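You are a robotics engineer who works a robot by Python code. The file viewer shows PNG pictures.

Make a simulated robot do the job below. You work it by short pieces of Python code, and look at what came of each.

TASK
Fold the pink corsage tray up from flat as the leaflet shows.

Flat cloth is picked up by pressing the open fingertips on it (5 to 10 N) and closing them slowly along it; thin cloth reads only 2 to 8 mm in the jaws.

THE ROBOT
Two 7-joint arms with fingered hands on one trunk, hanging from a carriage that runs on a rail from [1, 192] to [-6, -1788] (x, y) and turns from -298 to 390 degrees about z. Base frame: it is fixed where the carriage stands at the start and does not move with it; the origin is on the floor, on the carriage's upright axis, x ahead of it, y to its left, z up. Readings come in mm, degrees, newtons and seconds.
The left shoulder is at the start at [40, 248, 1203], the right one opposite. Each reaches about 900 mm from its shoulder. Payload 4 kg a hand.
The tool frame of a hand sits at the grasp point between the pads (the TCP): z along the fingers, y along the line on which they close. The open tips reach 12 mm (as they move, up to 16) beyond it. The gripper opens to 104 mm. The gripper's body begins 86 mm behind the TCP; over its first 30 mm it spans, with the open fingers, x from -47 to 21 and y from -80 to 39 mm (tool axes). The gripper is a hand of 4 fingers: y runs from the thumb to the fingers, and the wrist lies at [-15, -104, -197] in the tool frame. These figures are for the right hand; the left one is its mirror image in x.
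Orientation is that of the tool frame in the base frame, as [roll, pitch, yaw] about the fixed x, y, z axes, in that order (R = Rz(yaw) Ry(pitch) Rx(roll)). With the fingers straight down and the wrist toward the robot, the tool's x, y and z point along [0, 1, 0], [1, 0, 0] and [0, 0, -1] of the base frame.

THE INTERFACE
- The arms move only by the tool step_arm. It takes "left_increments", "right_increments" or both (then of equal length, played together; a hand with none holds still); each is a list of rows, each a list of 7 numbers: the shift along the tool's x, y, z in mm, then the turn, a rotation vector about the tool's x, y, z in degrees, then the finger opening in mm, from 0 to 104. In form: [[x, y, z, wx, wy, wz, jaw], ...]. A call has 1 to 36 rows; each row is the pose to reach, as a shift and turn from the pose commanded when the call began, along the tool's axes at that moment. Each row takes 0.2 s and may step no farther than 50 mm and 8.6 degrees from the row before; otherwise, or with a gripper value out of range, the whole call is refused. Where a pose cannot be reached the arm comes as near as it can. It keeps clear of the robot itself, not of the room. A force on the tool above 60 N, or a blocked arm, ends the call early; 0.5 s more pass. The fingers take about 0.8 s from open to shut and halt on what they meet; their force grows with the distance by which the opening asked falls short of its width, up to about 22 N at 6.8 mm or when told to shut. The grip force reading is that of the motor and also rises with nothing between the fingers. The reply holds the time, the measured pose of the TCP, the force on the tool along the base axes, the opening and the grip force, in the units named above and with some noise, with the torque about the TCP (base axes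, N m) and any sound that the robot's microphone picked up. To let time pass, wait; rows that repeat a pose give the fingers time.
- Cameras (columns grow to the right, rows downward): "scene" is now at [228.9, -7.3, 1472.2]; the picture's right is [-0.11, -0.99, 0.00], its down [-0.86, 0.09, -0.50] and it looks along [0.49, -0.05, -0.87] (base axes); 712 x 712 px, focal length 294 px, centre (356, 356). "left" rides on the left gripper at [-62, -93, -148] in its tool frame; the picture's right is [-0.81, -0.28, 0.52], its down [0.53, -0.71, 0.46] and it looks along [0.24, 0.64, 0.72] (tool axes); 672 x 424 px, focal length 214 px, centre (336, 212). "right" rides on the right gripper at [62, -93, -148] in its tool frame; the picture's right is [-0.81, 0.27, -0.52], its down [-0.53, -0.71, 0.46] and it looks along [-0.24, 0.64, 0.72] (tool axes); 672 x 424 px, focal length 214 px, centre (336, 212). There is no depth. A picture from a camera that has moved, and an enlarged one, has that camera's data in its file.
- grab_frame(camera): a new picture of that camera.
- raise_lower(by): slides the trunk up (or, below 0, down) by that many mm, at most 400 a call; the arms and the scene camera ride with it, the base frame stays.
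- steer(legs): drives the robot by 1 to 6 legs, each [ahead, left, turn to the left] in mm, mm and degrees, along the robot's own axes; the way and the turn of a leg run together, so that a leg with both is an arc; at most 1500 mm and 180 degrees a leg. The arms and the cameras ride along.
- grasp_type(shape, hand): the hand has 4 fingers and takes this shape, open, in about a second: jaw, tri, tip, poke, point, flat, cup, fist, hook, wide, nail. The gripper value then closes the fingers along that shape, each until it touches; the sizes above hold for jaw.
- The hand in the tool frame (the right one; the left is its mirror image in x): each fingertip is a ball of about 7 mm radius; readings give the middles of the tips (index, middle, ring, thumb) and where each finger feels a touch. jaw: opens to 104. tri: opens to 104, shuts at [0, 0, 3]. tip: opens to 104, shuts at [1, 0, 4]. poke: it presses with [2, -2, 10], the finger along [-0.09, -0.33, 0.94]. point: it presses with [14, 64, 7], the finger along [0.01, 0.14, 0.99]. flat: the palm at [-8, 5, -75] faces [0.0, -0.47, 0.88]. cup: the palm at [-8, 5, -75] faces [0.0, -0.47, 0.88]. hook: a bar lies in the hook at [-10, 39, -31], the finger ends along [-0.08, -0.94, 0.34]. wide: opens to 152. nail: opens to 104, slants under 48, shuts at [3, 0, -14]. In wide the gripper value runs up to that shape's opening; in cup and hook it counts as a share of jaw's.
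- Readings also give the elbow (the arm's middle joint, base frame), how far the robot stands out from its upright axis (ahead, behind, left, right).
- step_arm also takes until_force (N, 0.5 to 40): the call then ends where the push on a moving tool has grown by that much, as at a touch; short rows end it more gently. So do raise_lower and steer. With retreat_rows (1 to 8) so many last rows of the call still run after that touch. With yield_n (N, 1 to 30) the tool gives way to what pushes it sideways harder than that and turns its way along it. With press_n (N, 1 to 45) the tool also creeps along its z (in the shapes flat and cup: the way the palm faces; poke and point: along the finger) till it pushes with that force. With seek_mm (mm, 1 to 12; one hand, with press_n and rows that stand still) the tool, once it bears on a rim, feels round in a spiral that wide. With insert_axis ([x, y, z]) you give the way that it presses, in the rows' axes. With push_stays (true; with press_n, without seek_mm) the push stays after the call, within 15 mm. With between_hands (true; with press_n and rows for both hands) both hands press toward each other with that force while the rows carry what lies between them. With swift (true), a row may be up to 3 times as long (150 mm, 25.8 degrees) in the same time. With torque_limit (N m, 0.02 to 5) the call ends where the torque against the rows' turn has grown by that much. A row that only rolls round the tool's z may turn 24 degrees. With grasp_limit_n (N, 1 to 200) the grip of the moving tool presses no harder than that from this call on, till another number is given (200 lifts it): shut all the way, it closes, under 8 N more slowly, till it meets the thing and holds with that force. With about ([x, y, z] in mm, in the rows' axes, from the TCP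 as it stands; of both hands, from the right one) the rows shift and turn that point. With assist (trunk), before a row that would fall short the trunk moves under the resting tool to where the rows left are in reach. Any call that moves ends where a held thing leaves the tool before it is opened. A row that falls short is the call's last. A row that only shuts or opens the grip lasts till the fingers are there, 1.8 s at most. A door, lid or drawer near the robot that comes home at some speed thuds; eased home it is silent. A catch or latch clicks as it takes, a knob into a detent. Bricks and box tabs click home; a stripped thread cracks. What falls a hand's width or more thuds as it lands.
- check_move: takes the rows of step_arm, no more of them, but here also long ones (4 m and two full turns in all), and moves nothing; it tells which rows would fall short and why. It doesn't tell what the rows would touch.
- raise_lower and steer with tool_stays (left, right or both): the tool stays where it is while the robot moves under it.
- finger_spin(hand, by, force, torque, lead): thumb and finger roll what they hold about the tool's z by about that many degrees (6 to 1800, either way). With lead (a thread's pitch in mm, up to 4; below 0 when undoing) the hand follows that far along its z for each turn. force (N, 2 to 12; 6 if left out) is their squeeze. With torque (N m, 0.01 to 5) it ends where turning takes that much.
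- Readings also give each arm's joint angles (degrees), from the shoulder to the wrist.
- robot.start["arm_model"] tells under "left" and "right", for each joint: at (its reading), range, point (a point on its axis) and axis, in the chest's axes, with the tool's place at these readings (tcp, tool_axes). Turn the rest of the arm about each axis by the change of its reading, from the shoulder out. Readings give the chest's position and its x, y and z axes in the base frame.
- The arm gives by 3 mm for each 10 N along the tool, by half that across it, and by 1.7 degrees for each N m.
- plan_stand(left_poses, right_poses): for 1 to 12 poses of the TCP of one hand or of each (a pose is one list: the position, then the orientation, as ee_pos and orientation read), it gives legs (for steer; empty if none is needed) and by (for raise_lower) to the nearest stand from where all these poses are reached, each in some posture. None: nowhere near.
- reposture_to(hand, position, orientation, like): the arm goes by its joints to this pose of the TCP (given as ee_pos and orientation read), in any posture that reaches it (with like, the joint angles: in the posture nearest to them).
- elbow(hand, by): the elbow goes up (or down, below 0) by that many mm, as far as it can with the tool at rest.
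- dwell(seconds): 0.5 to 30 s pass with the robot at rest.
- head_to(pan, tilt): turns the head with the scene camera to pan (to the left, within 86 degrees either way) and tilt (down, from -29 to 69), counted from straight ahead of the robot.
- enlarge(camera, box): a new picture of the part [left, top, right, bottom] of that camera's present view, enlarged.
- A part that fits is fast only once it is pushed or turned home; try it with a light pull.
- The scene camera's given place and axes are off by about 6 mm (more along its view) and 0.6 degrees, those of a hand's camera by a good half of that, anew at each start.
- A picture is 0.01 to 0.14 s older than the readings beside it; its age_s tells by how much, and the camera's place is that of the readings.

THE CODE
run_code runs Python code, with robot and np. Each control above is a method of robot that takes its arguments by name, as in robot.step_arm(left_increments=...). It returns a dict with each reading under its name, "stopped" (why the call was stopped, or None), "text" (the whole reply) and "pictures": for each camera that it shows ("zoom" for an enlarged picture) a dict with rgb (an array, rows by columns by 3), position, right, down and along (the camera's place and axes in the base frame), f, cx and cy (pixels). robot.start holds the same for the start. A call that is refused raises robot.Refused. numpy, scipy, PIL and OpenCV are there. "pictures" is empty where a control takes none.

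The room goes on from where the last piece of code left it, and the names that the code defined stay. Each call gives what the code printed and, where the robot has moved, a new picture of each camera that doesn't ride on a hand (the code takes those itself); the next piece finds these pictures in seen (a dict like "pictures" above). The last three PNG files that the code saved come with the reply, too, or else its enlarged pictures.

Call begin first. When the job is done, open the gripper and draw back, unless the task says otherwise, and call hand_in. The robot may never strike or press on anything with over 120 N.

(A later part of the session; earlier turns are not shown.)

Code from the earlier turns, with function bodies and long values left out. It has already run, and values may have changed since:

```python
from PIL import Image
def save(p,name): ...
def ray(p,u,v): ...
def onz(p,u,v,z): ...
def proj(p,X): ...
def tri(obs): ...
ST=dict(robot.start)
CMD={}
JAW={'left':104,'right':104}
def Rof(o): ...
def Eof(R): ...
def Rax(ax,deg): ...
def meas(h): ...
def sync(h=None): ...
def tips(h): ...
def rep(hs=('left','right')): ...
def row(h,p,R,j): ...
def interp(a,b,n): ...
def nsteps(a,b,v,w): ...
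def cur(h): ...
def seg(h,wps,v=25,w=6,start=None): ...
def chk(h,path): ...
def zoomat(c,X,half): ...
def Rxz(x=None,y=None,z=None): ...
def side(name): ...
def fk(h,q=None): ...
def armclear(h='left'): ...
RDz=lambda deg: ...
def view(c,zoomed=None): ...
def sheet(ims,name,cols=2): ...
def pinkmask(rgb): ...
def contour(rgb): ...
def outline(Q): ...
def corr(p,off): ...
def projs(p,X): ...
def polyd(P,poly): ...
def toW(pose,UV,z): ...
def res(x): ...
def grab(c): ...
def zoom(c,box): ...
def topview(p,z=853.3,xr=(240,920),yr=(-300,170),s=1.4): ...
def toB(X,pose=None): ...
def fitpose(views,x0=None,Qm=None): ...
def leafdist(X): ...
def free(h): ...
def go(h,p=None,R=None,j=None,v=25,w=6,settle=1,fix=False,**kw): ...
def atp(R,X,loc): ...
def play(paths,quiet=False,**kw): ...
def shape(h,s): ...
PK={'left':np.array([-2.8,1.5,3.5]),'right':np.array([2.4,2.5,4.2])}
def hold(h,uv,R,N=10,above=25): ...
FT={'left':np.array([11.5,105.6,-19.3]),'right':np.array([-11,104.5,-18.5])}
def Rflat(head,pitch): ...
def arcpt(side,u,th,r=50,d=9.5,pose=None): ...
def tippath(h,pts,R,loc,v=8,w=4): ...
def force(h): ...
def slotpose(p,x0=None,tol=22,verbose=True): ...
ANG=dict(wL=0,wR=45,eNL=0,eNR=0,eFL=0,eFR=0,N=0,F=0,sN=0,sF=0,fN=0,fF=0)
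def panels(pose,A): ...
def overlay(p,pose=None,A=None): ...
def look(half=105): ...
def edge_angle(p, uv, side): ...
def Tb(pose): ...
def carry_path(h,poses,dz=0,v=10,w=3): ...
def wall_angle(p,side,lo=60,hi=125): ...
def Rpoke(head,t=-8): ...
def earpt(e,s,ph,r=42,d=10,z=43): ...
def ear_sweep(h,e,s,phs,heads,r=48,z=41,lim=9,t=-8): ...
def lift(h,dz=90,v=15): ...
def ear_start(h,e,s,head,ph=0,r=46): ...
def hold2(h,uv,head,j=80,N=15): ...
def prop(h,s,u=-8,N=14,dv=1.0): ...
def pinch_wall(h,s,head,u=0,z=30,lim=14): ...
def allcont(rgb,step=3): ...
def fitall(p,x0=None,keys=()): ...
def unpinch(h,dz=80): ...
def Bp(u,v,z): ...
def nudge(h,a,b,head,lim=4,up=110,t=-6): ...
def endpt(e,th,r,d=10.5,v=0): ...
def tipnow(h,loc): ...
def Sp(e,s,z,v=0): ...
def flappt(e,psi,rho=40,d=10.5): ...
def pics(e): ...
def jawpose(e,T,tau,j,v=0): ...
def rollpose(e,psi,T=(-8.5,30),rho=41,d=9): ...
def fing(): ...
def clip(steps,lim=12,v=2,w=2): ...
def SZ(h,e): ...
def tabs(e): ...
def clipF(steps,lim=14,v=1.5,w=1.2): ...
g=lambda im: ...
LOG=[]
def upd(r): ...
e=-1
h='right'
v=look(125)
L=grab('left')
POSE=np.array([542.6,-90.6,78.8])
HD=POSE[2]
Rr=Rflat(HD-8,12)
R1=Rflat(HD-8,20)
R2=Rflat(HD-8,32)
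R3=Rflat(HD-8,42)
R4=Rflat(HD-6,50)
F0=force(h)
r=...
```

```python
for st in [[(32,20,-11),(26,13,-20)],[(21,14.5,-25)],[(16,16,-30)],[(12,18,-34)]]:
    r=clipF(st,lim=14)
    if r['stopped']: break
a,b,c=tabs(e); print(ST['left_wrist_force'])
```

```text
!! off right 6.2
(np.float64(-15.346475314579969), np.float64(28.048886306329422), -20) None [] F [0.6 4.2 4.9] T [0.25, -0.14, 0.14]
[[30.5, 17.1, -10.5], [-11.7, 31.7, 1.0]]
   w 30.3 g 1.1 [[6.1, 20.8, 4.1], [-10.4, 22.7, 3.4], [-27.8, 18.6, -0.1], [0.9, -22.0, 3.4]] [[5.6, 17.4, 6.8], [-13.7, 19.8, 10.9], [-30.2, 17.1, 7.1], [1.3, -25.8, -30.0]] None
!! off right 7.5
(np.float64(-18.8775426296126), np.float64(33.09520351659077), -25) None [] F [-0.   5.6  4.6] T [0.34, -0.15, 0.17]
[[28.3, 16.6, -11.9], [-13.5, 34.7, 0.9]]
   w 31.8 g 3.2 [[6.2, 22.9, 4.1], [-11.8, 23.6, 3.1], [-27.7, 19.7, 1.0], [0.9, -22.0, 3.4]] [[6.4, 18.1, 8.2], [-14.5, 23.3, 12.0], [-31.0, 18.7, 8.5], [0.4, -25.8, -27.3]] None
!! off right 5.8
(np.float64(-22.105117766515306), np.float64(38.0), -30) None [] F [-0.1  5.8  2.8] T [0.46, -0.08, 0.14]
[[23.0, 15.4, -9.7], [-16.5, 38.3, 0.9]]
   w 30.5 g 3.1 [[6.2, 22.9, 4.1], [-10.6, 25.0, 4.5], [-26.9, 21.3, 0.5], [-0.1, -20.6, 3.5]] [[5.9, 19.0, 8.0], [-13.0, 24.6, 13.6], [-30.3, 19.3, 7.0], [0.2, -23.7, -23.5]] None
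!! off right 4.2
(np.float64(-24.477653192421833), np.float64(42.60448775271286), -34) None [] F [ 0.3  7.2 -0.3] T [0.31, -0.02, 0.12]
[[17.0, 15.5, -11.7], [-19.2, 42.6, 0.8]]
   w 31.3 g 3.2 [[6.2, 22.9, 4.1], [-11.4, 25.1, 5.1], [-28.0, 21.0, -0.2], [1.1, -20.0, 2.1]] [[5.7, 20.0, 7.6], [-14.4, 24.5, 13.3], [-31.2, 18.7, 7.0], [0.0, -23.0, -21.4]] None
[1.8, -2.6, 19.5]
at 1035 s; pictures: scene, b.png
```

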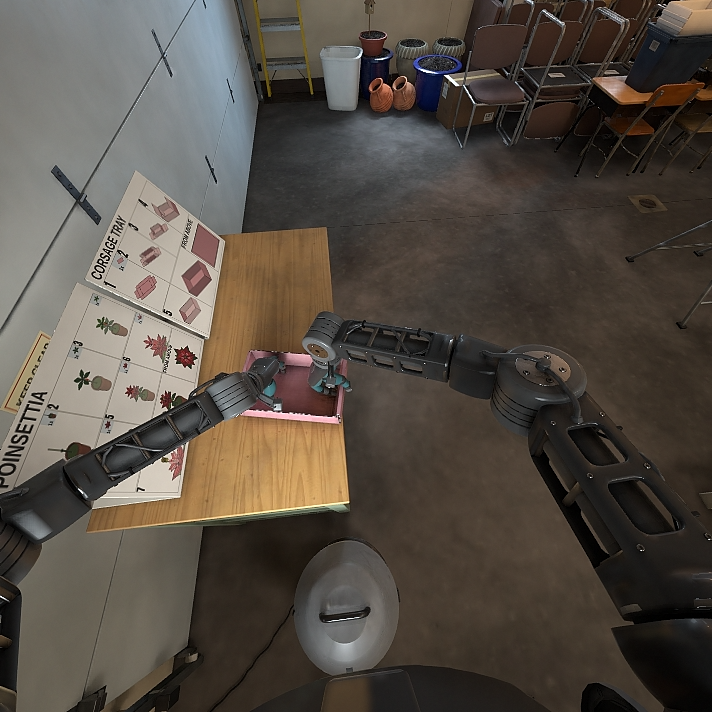

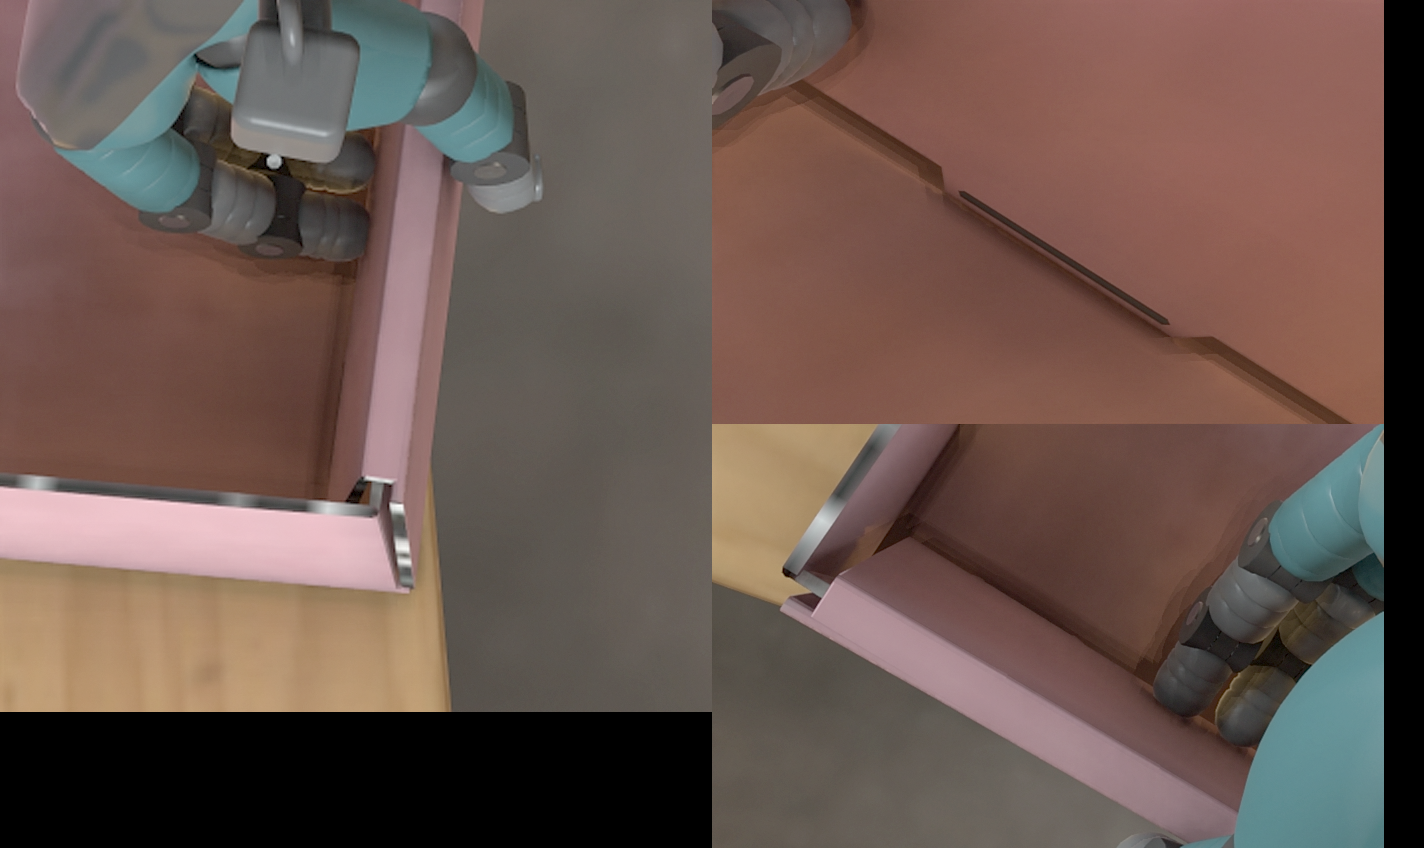

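```python
for st in [(8,19,-38),(4.5,19,-41)]:
    r=clipF([st],lim=12)
    if r['stopped'] or 'click' in r['text']: break
a,b,c=tabs(e); print(ST['left_wrist_force'])
```

```text
(np.float64(-26.672473158695766), np.float64(46.08910491432896), -38) None [] F [ 0.1  7.8 -0.3] T [0.33, -0.14, 0.04]
[[12.8, 16.0, -10.2], [-20.9, 45.2, 2.0]]
   w 31.5 g 4.1 [[5.4, 23.5, 3.4], [-10.9, 25.5, 4.9], [-28.4, 21.5, 0.4], [1.3, -19.1, 2.0]] [[6.3, 21.3, 7.7], [-11.6, 25.2, 12.5], [-30.6, 19.0, 6.7], [1.4, -21.2, -19.9]] None
!! off right 6.4
(np.float64(-28.70722152980197), np.float64(47.86659727558232), -41) None [] F [-0.   9.1 -0.3] T [0.25, 0.01, 0.09]
[[13.0, 17.0, -10.1], [-22.0, 47.6, 1.3]]
   w 30.2 g 1.6 [[6.8, 24.5, 3.7], [-10.8, 26.5, 4.5], [-28.0, 22.2, 1.3], [0.8, -20.0, 3.6]] [[7.0, 21.0, 8.1], [-10.6, 25.3, 12.9], [-31.4, 20.3, 7.5], [0.8, -21.0, -17.8]] None
[0.9, -3.6, 19.7]
at 1039 s; pictures: scene, b.png
```

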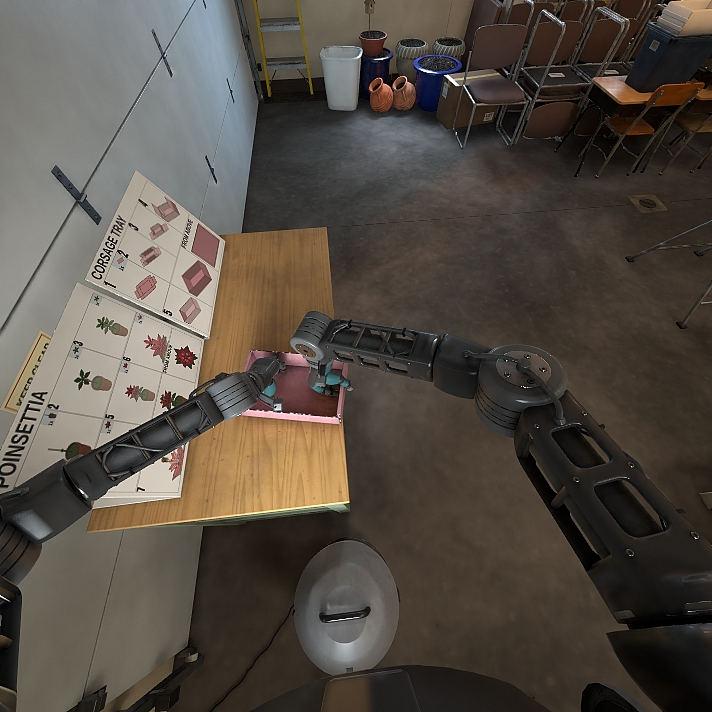

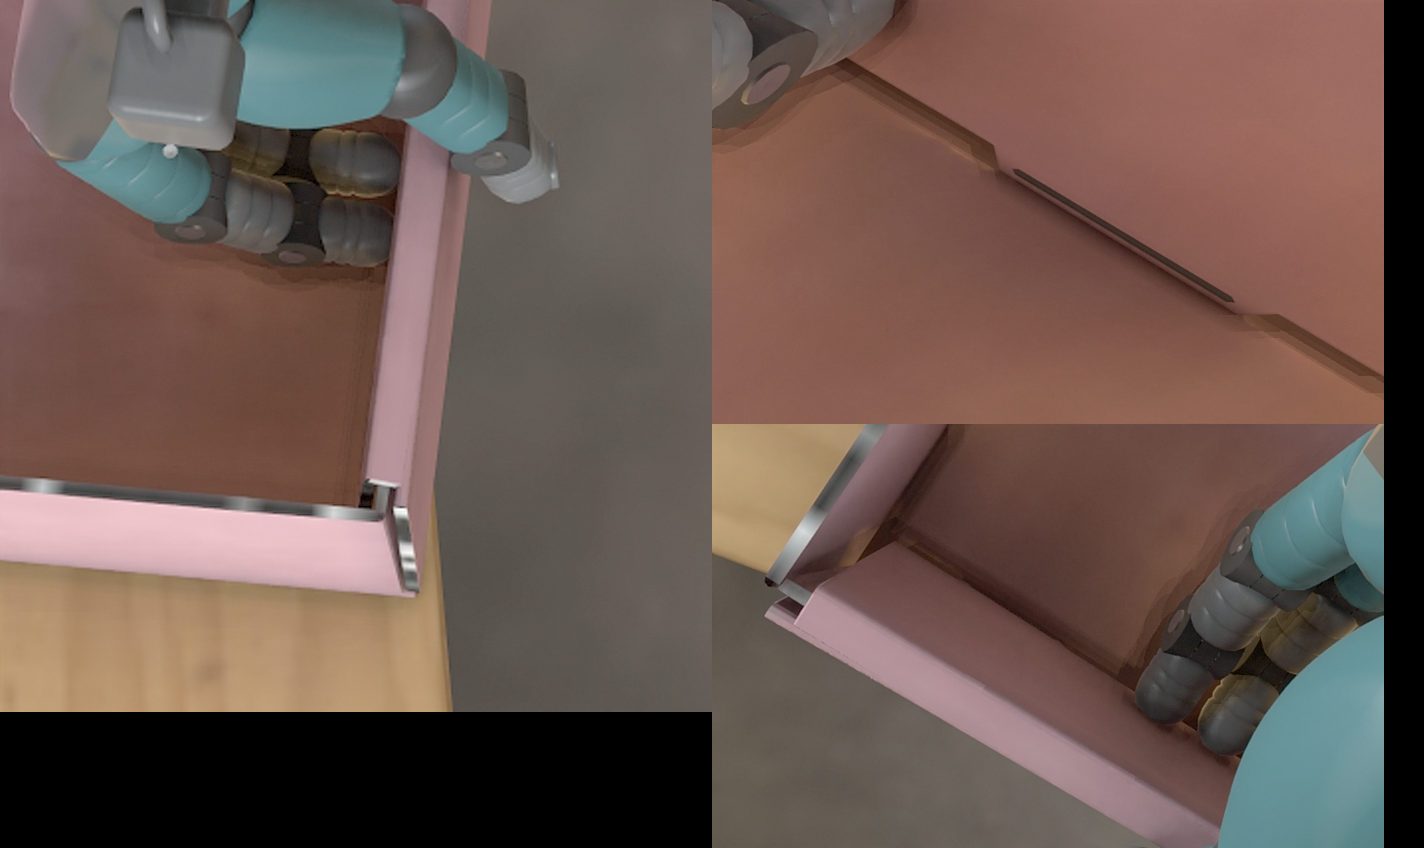

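```python
for st in [(1,19,-44),(-2,19,-46)]:
    r=clipF([st],lim=10)
    if r['stopped'] or 'click' in r['text']: break
a,b,c=tabs(e); print(ST['left_wrist_force'])
```

```text
!! off right 7.1
(np.float64(-30.65095121490065), np.float64(49.56496830019588), -44) None [] F [-0.3 10.7 -0.3] T [0.28, -0.03, 0.11]
[[10.0, 16.5, -9.9], [-23.8, 49.9, 0.6]]
   w 31.3 g 1.1 [[6.8, 24.5, 3.7], [-10.8, 26.5, 4.5], [-28.0, 22.2, 1.3], [-0.3, -21.0, 3.2]] [[6.7, 21.1, 8.3], [-11.2, 26.0, 13.1], [-31.3, 19.7, 7.7], [-0.9, -21.7, -16.9]] None
!! off right 5.0
(np.float64(-32.56496830019588), np.float64(50.650951214900644), -46) None [] F [ 0.2  7.7 -0.8] T [0.16, 0.01, 0.03]
[[3.8, 17.0, -8.8], [-30.4, 52.0, 1.3]]
   w 30.6 g 0.0 [[5.9, 24.0, 3.3], [-10.8, 26.2, 3.8], [-27.6, 23.1, -0.2], [-0.7, -22.7, 3.7]] [[6.0, 19.4, 8.6], [-9.7, 24.8, 12.9], None, None] None
[1.3, -3.7, 20.1]
at 1043 s; pictures: scene, b.png
```

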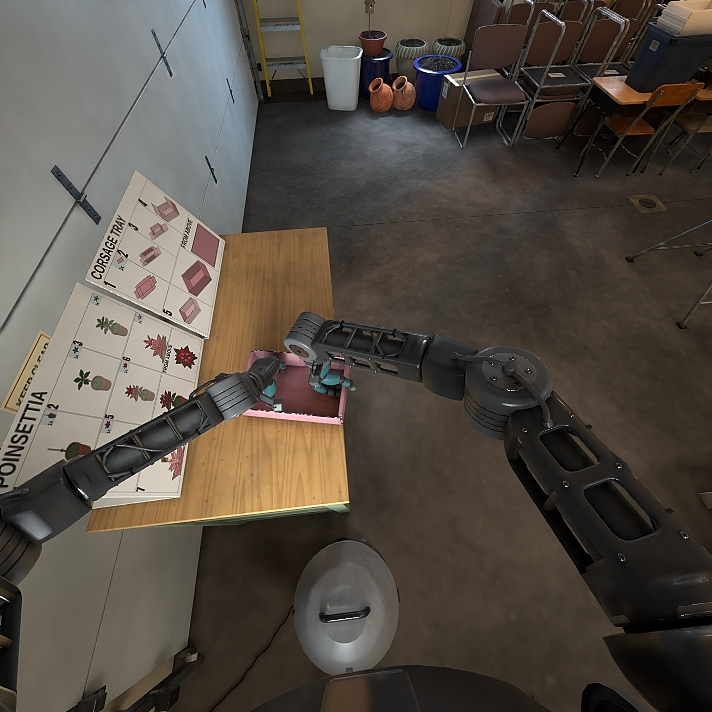

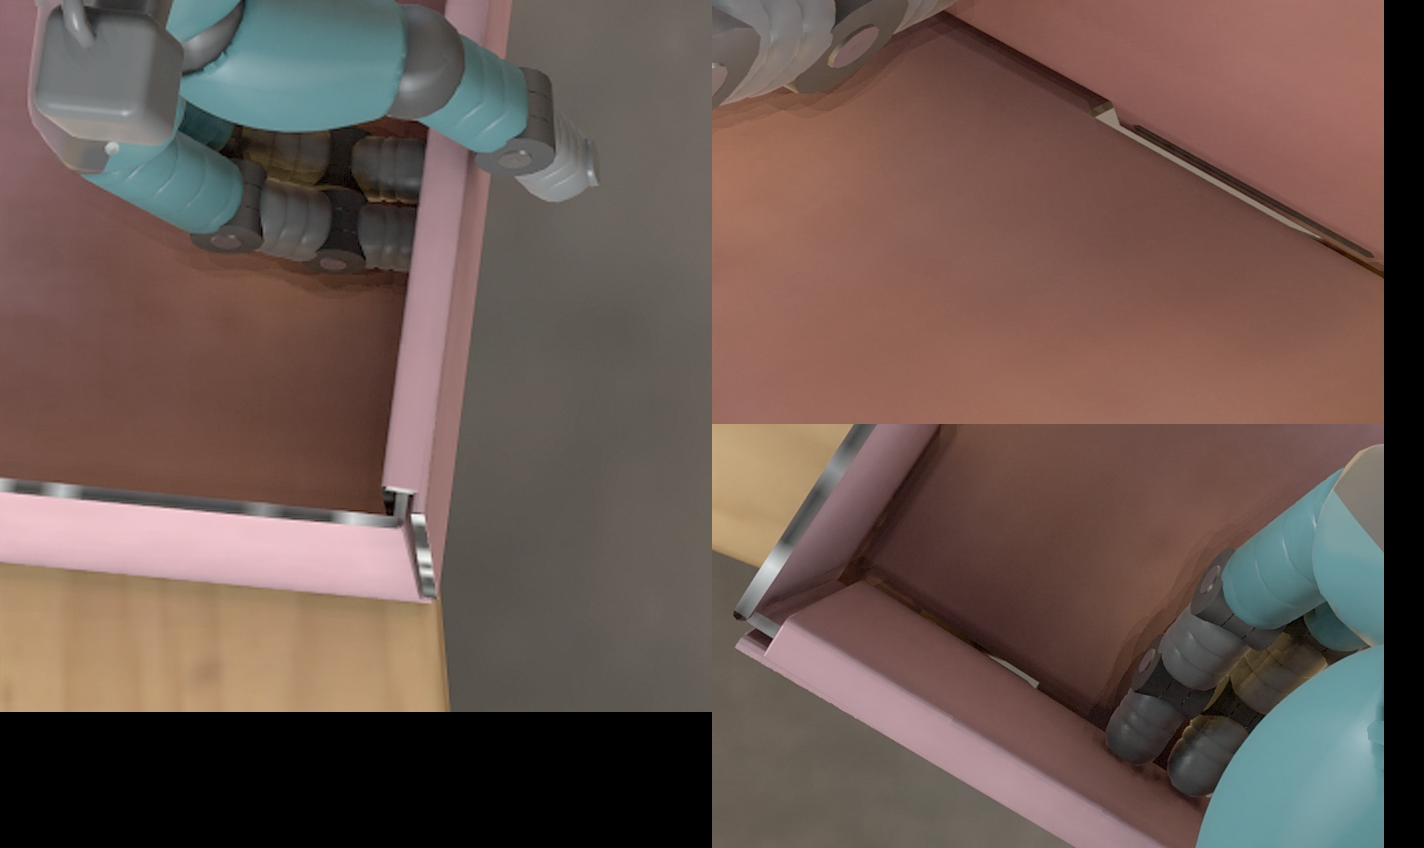

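```python
r=clipF([(2,16,-44)],lim=30)
r=clipF([(8,16,-39),(13,17,-33)],lim=30)
sync(h); play({h:seg(h,[jawpose(e,(-22,45),-15,JAW[h]),jawpose(e,(-25,55),0,JAW[h]),jawpose(e,(-25,110),0,JAW[h])],4,2.5)})
go(h,CMD[h][0]+[-20,-110,30],quiet=True)
upd(robot.dwell(seconds=1))
pics(e)
z=zoomat('left',Sp(e,2,5,e*40),45); z2=zoomat('left',Sp(e,2,5,-e*40),45); sheet([g(z['rgb']),g(z2['rgb'])],'c.png')
```

```text
(np.float64(-29.65095121490065), np.float64(46.56496830019588), -44) stopped in row 1 (right hand): the held thing left the tool; the commanded pose is now the measured one [] F [ 2.2  6.6 -2.3] T [0.12, -0.05, 0.07]
[[2.3, 18.6, -8.7], [-28.1, 50.9, 1.3]]
   w 27.9 g 0.0 [[6.7, 20.2, 4.7], [-10.8, 21.6, 4.8], [-27.6, 23.1, -0.2], [-0.7, -22.7, 3.7]] [[6.4, 16.6, 8.0], [-10.3, 20.2, 11.6], None, None] None
  ##  heard: click, click
!! off right 4.8
(np.float64(-23.901504989598656), np.float64(40.96411754066119), -33) None ['heard: click, click'] F [ 0.2  0.  -0.1] T [0.01, 0.03, -0.01]
[[6.6, 15.9, -10.7], [-29.8, 41.2, -0.6]]
   w 28.9 g 0.0 [[6.1, 22.6, 3.6], [-10.8, 21.6, 4.8], [-27.6, 23.1, -0.2], [-0.7, -22.7, 3.7]] None None
t 1054.5 stopped: None
  right [ 518.5 -215.6  962.2] [-180.     0.   168.6] F [-0.5 -0.4  0.4] T [0.02, -0.01, 0.02] w 28.9 g 0.0
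  > left_touch: [-, [11.9, 46.6, 11.3], -, [-3.9, -56.2, 10.7]]
at 1058 s; pictures: scene, a.png, c.png
```

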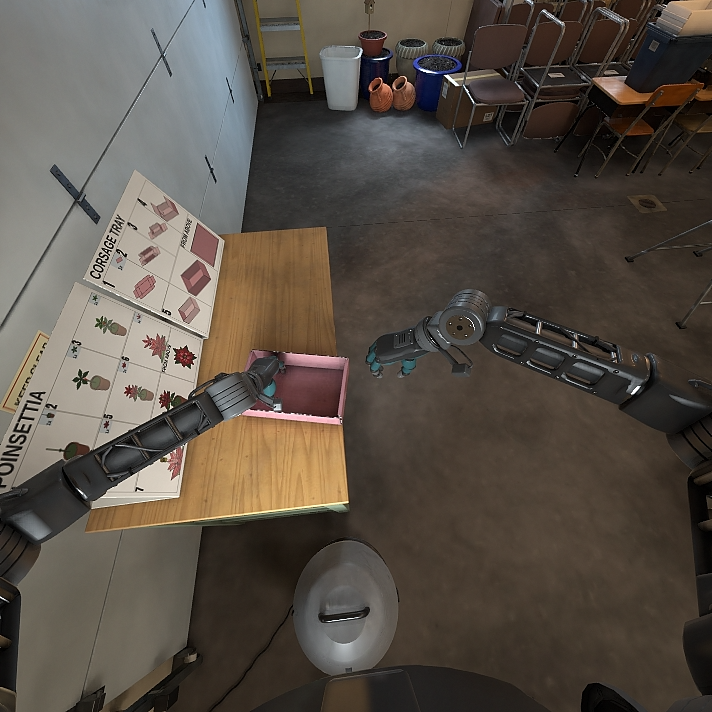

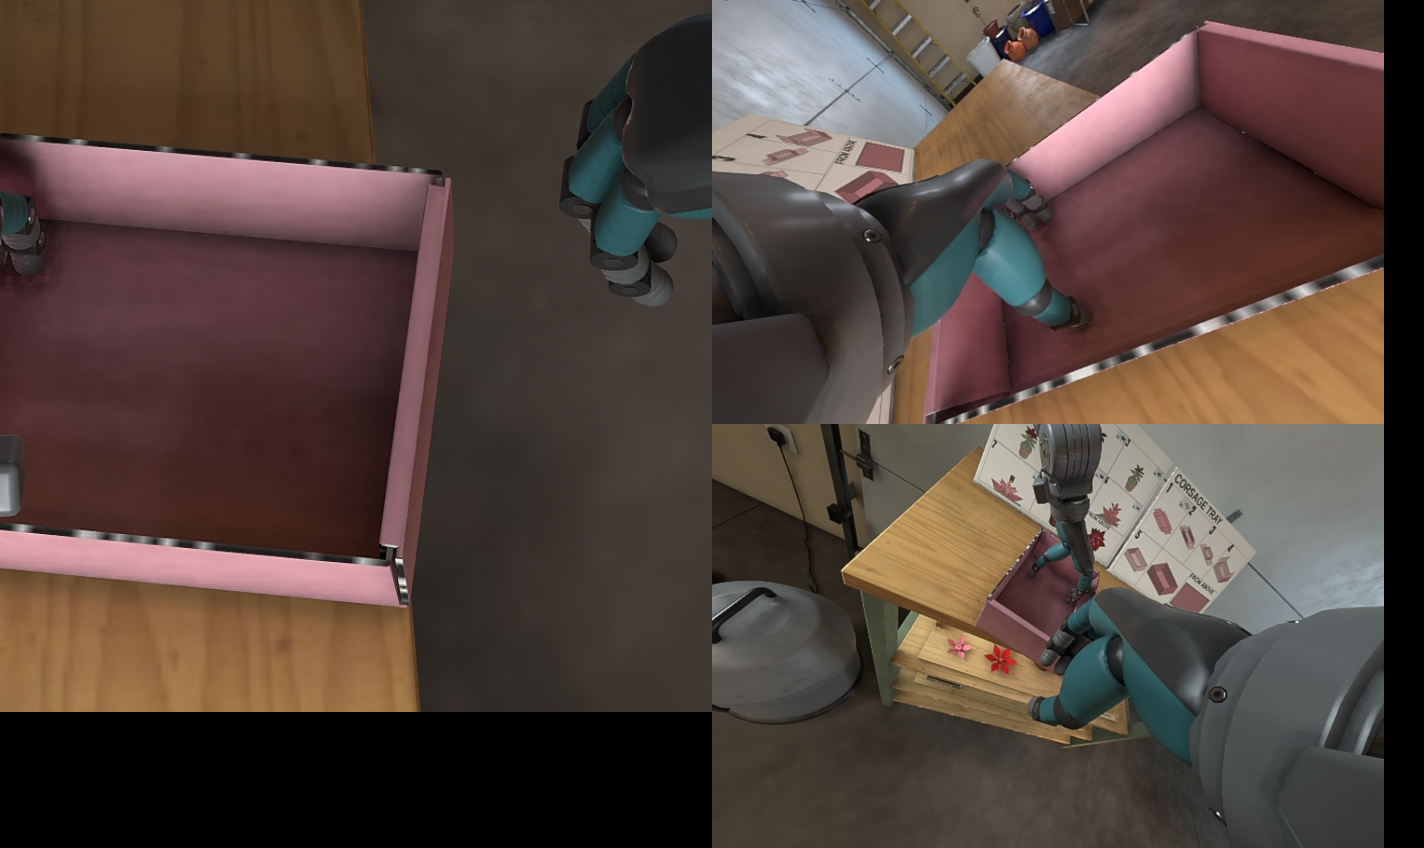

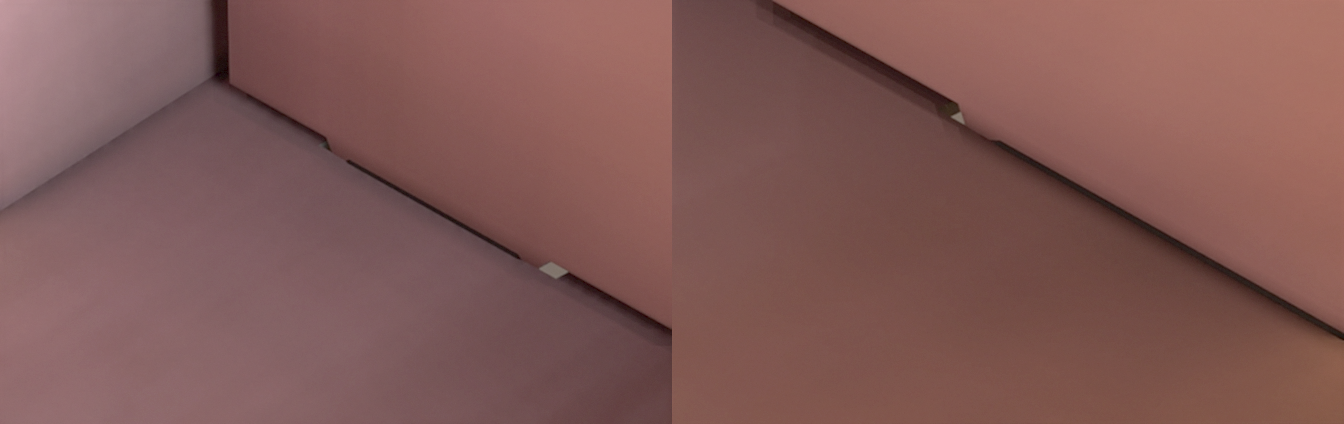

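```python
lift('left',120)
go('left',[430,80,1110],RDz(-35),quiet=True); armclear()
ANG.update(N=90,sN=90,fN=90)
v=look(100); POSE=fitall(v,[541,-97,78.5]); Image.fromarray(overlay(v)).save('b.png'); HD=POSE[2]
shape(h,'flat'); Rr=Rflat(HD-12,20)
go(h,atp(Rr,Sp(e,-90,70),FT[h]),Rr,quiet=True); go(h,atp(Rr,Sp(e,-30,28,-e*6),FT[h]),Rr,v=10,quiet=True,until_force=3)
go(h,atp(Rr,Sp(e,45,28,-e*6),FT[h]),Rr,v=4,until_force=4)
go(h,atp(Rr,Sp(e,-10,45),FT[h]),Rr,v=10,quiet=True); go(h,atp(Rr,Sp(e,-120,150),FT[h]),Rr,quiet=True)
POSE=np.r_[Bp(58,0,0)[:2],POSE[2]]
v=look(100); POSE=fitall(v); Image.fromarray(overlay(v)).save('a.png')
```

```text
!! off left 14.0
   left elbow [  58.  352. 1306.] wrist [ 351.  155. 1305.] leaflet dist 231.0 q [64.6, 92.3, -64.1, 131.0, 88.3, -52.5, 4.7]
fit [538.9 -96.2  78.3] inl 0.49
t 1074.2 stopped: None
  right [ 467.8 -262.4  845.8] [172.1  -0.1 156.4] F [-0.3  0.1  0.4] T [0.05, -0.01, 0.01] w 95.9 g 0.0
fit [552.9 -36.6  77.4] inl 0.49
at 1078 s; pictures: scene, b.png, a.png
```

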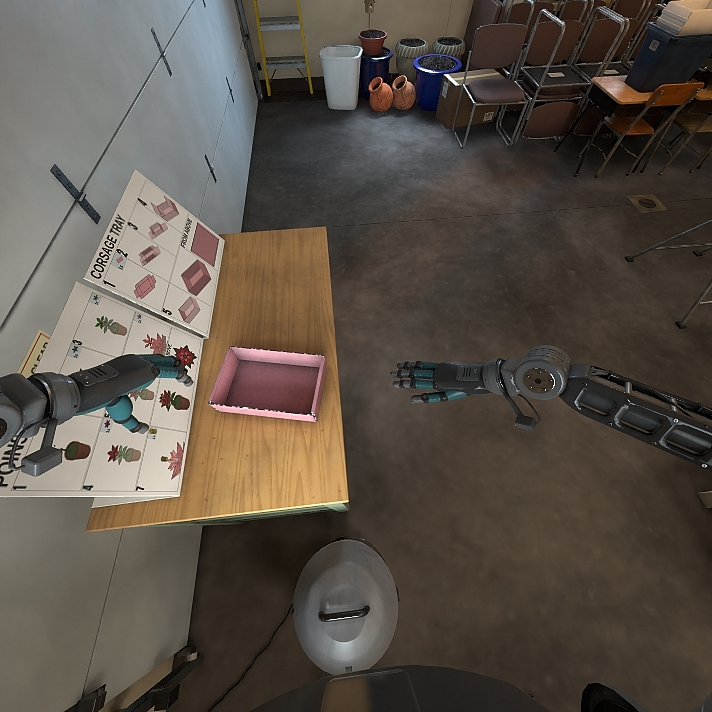

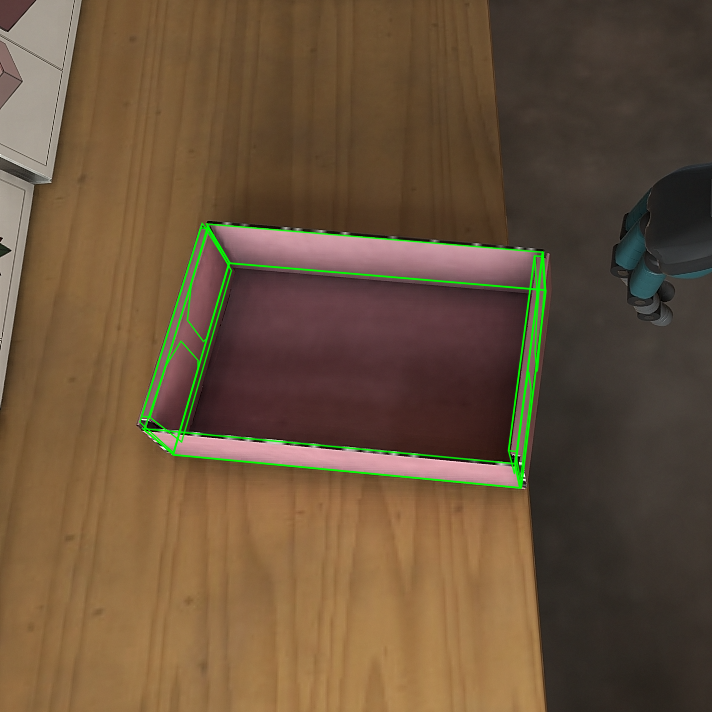

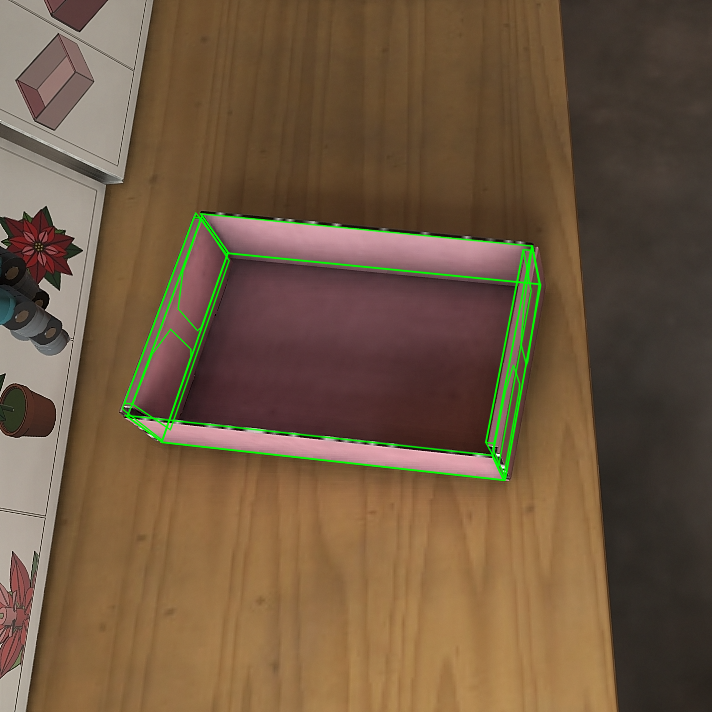

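```python
shape(h,'poke'); R=Rpoke(HD,0)
go(h,atp(R,Bp(20,-70,100),PK[h]),R,quiet=True)
ims=[g(zoomat('right',Sp(1,8,5,vv),40)['rgb']) for vv in (40,-40)]
ims+=[grab('right')['rgb']]
sheet(ims,'a.png')
sheet([g(zoomat('scene',Sp(1,4,40,0),50)['rgb']),g(zoomat('scene',Sp(-1,4,40,0),50)['rgb'])],'b.png')
```

```text
!! off right 8.7
at 1083 s; pictures: scene, a.png, b.png
```

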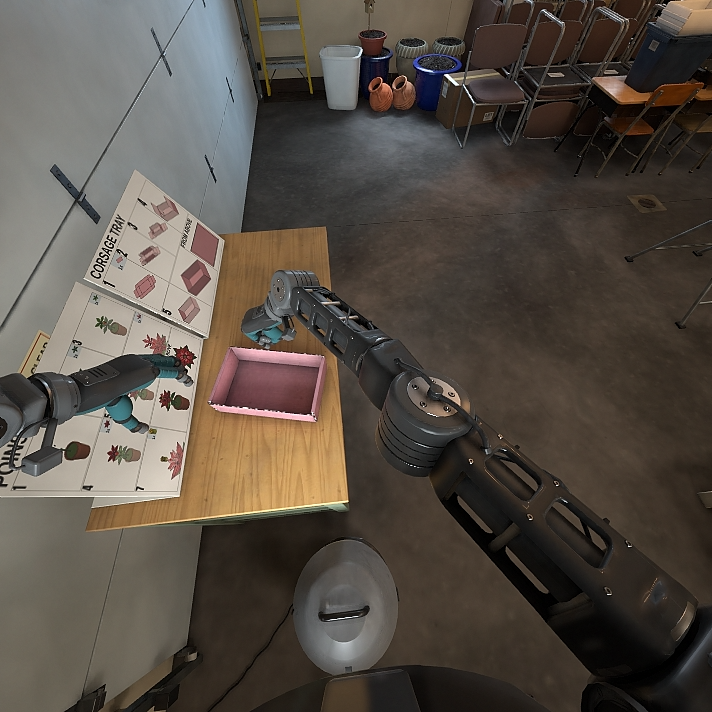

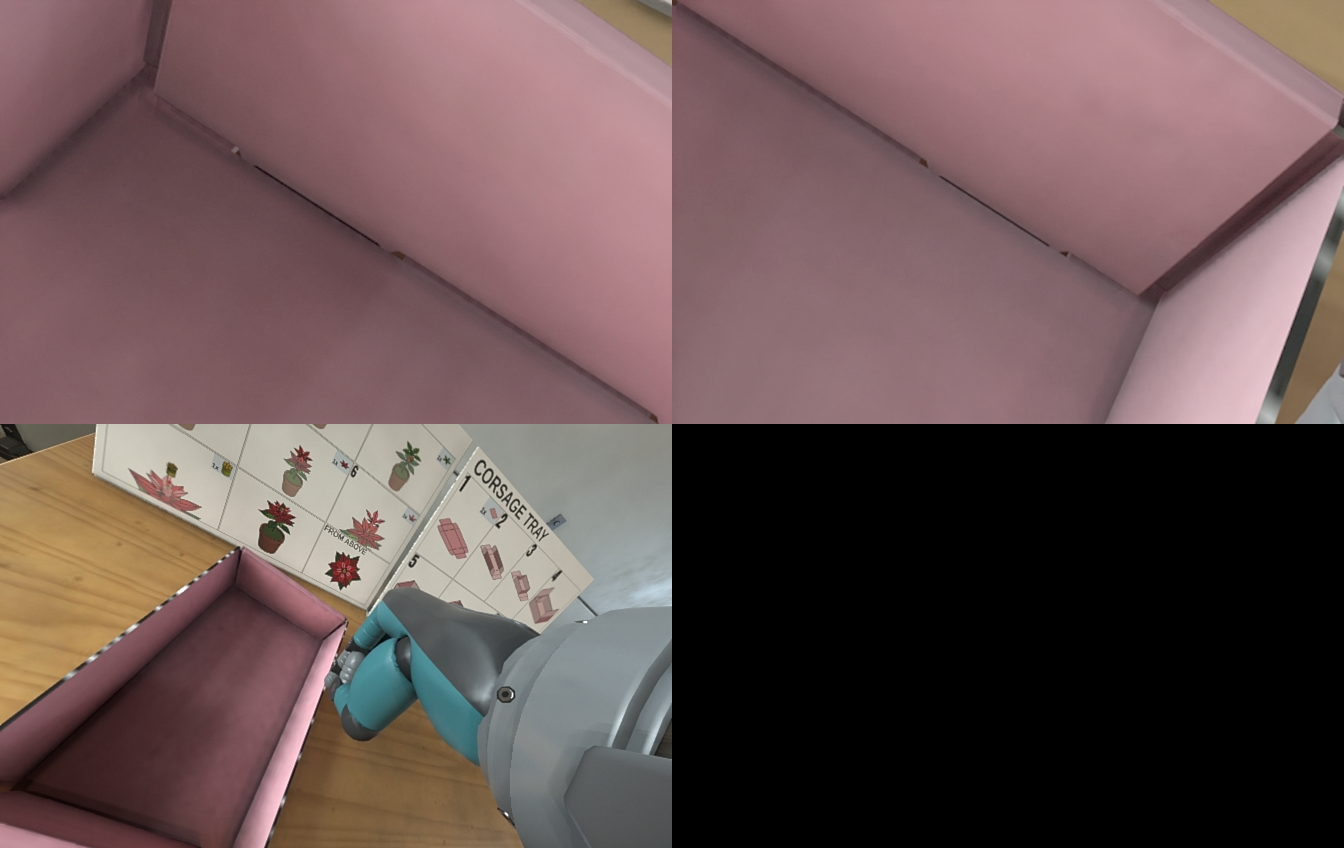

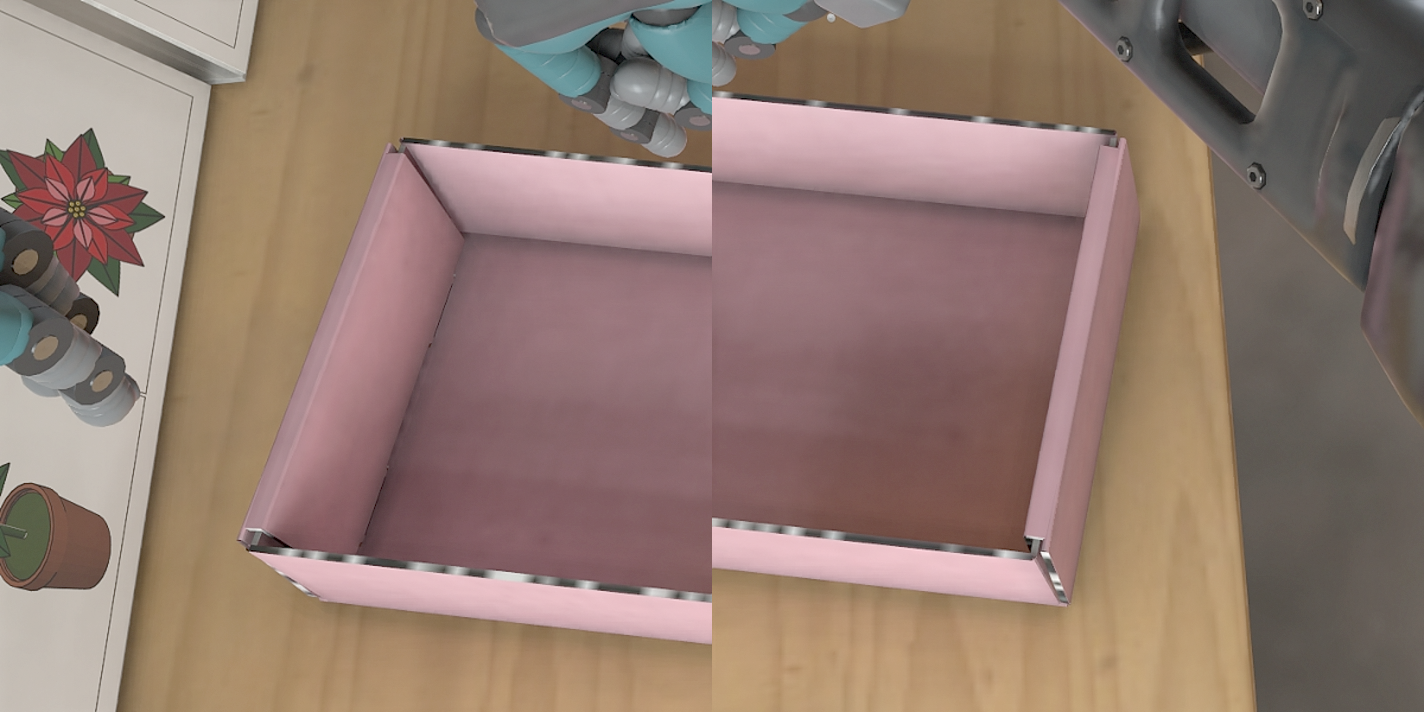

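```python
def seat(h,e,head):
    R=Rpoke(head,-12)
    go(h,atp(R,Sp(e,3.5,105),PK[h]),R,quiet=True); go(h,atp(R,Sp(e,3.5,88),PK[h]),R,v=6,quiet=True)
    if h=='left': armclear()
    r=go(h,atp(R,Sp(e,3.5,70),PK[h]),R,v=1.5,until_force=6); print(SZ(h,e)[0])
    z=g(zoomat('scene',Sp(e,4,50,0),40)['rgb'])
    go(h,CMD[h][0]+[0,0,50],v=10,quiet=True); return z
z1=seat('right',-1,HD-10)
go('right',[450,-430,1080],RDz(50),quiet=True)
shape('left','poke'); go('left',atp(Rpoke(-15,-12),Sp(1,3.5,160),PK['left']),Rpoke(-15,-12),quiet=True); armclear()
z2=seat('left',1,-15)
sheet([z1,z2],'a.png'); print(LOG)
```

```text
t 1088.7 stopped: None
  right [ 527.4 -158.6  925.3] [168.3  -0.1 158.2] F [0.5 0.4 1.1] T [-0.04, 0.01, -0.02] w 0.2 g 0.1
  > right_touch: [[2.0, -1.2, 8.0], -, -, -]
[ 1.9 72.8  0.5]
   left elbow [ 152.  326. 1243.] wrist [ 445.  138. 1183.] leaflet dist 138.0 q [59.2, 72.3, -73.1, 110.3, 49.5, -38.2, 37.7]
   left elbow [ 159.  317. 1216.] wrist [ 444.  137. 1113.] leaflet dist 105.0 q [51.8, 68.6, -74.1, 105.1, 39.1, -32.1, 43.6]
t 1103.6 stopped: stopped in row 13 (left hand): the force on the tool changed by as much as was asked; the commanded pose now lies on the row's line, as far along as the tool got
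  left [577.9  84.4 927.5] [167.7  -0.3  74.7] F [-0.5 -0.6  0.8] T [0.0, -0.01, 0.03] w 0.1 g 0.0
  > left_touch: [[-4.3, 4.6, 10.7], -, -, -]
[ 4.4 74.9  0.7]
[(897.9, 'heard: click, click, click, click'), (1047.7, 'heard: click, click')]
at 1105 s; pictures: scene, a.png
```

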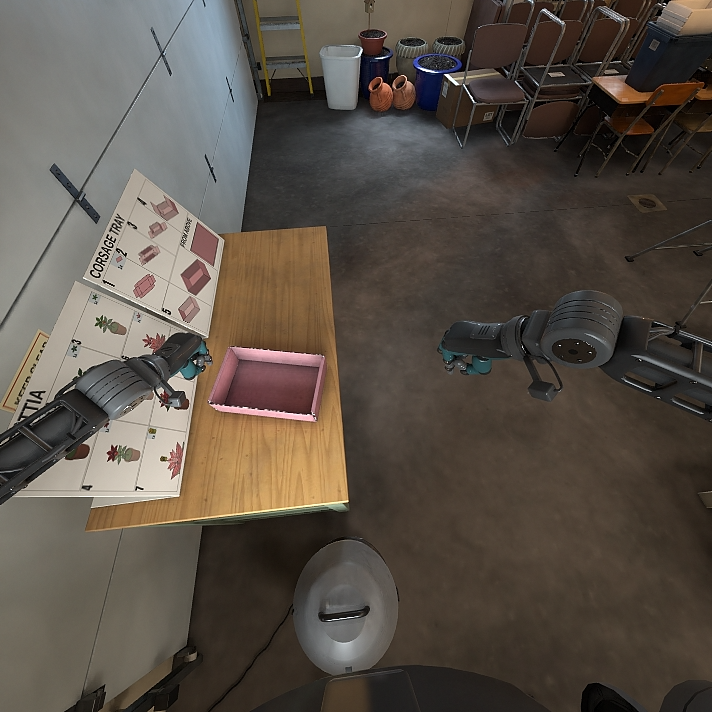

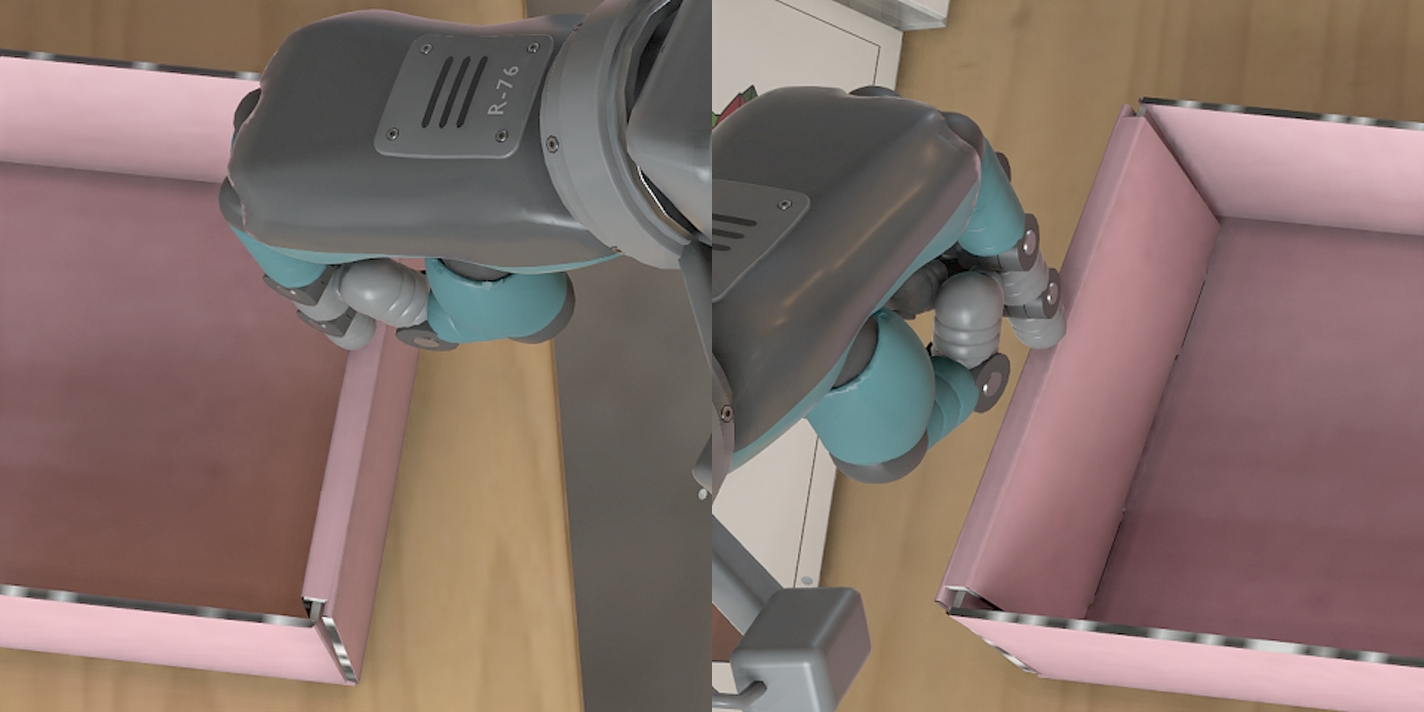

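```python
go('left',[470,60,1080],RDz(-25),quiet=True); armclear()
h='right'; R=Rpoke(HD-10,-12)
go(h,atp(R,Sp(-1,2,110),PK[h]),R,quiet=True); go(h,atp(R,Sp(-1,2,84),PK[h]),R,v=6,quiet=True)
r=go(h,atp(R,Sp(-1,2,63),PK[h]),R,v=1.5,until_force=6); print(SZ(h,-1)[0])
go(h,CMD[h][0]+[0,0,50],v=10,quiet=True)
go('right',[450,-450,1100],RDz(40),quiet=True)
ims=[g(zoomat('left',Sp(-1,8,5,vv),30)['rgb']) for vv in (40,-40)]
go('left',[430,40,1170],RDz(-20),quiet=True); armclear()
shape('left','jaw'); shape('right','jaw'); go('left',j=104,quiet=True); go('right',j=104,quiet=True)
upd(robot.dwell(seconds=20))
v=look(70); POSE=fitall(v); save(v,'a.png'); sheet(ims,'b.png'); rep(); print(LOG)
save(zoom('scene',[0,150,370,520]),'c.png')
```

```text
left elbow [ 112.  342. 1277.] wrist [ 382.  115. 1277.] leaflet dist 204.0 q [63.7, 81.6, -66.5, 127.4, 71.1, -56.0, 24.3]
t 1115.0 stopped: stopped in row 13 (right hand): the force on the tool changed by as much as was asked; the commanded pose now lies on the row's line, as far along as the tool got
  right [ 528.9 -161.4  924.3] [167.7  -0.1 158.3] F [-1.7 -1.   3.3] T [-0.04, 0.01, -0.01] w 0.2 g 0.0
  > right_touch: [[2.6, -0.3, 8.0], -, -, -]
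[ 1.3 71.2 -2.6]
   left elbow [ 105.  345. 1294.] wrist [ 337.   90. 1368.] leaflet dist 256.0 q [71.5, 83.2, -57.5, 135.7, 78.4, -70.2, 34.1]
fit [553.3 -35.7  77.5] inl 0.45
t 1145.4 stopped: None
  left [ 429.6   40.1 1170.3] [-180.    -0.2   70.4] F [ 0.1 -0.3  0. ] T [0.02, 0.02, 0.03] w 103.2 g 0.0
  right [ 449.6 -449.8 1100.6] [-180.     0.1  130.2] F [ 0.3 -0.1 -0.2] T [0.03, 0.01, -0.01] w 97.3 g 0.1
[(897.9, 'heard: click, click, click, click'), (1047.7, 'heard: click, click')]
at 1149 s; pictures: scene, a.png, b.png, c.png
```

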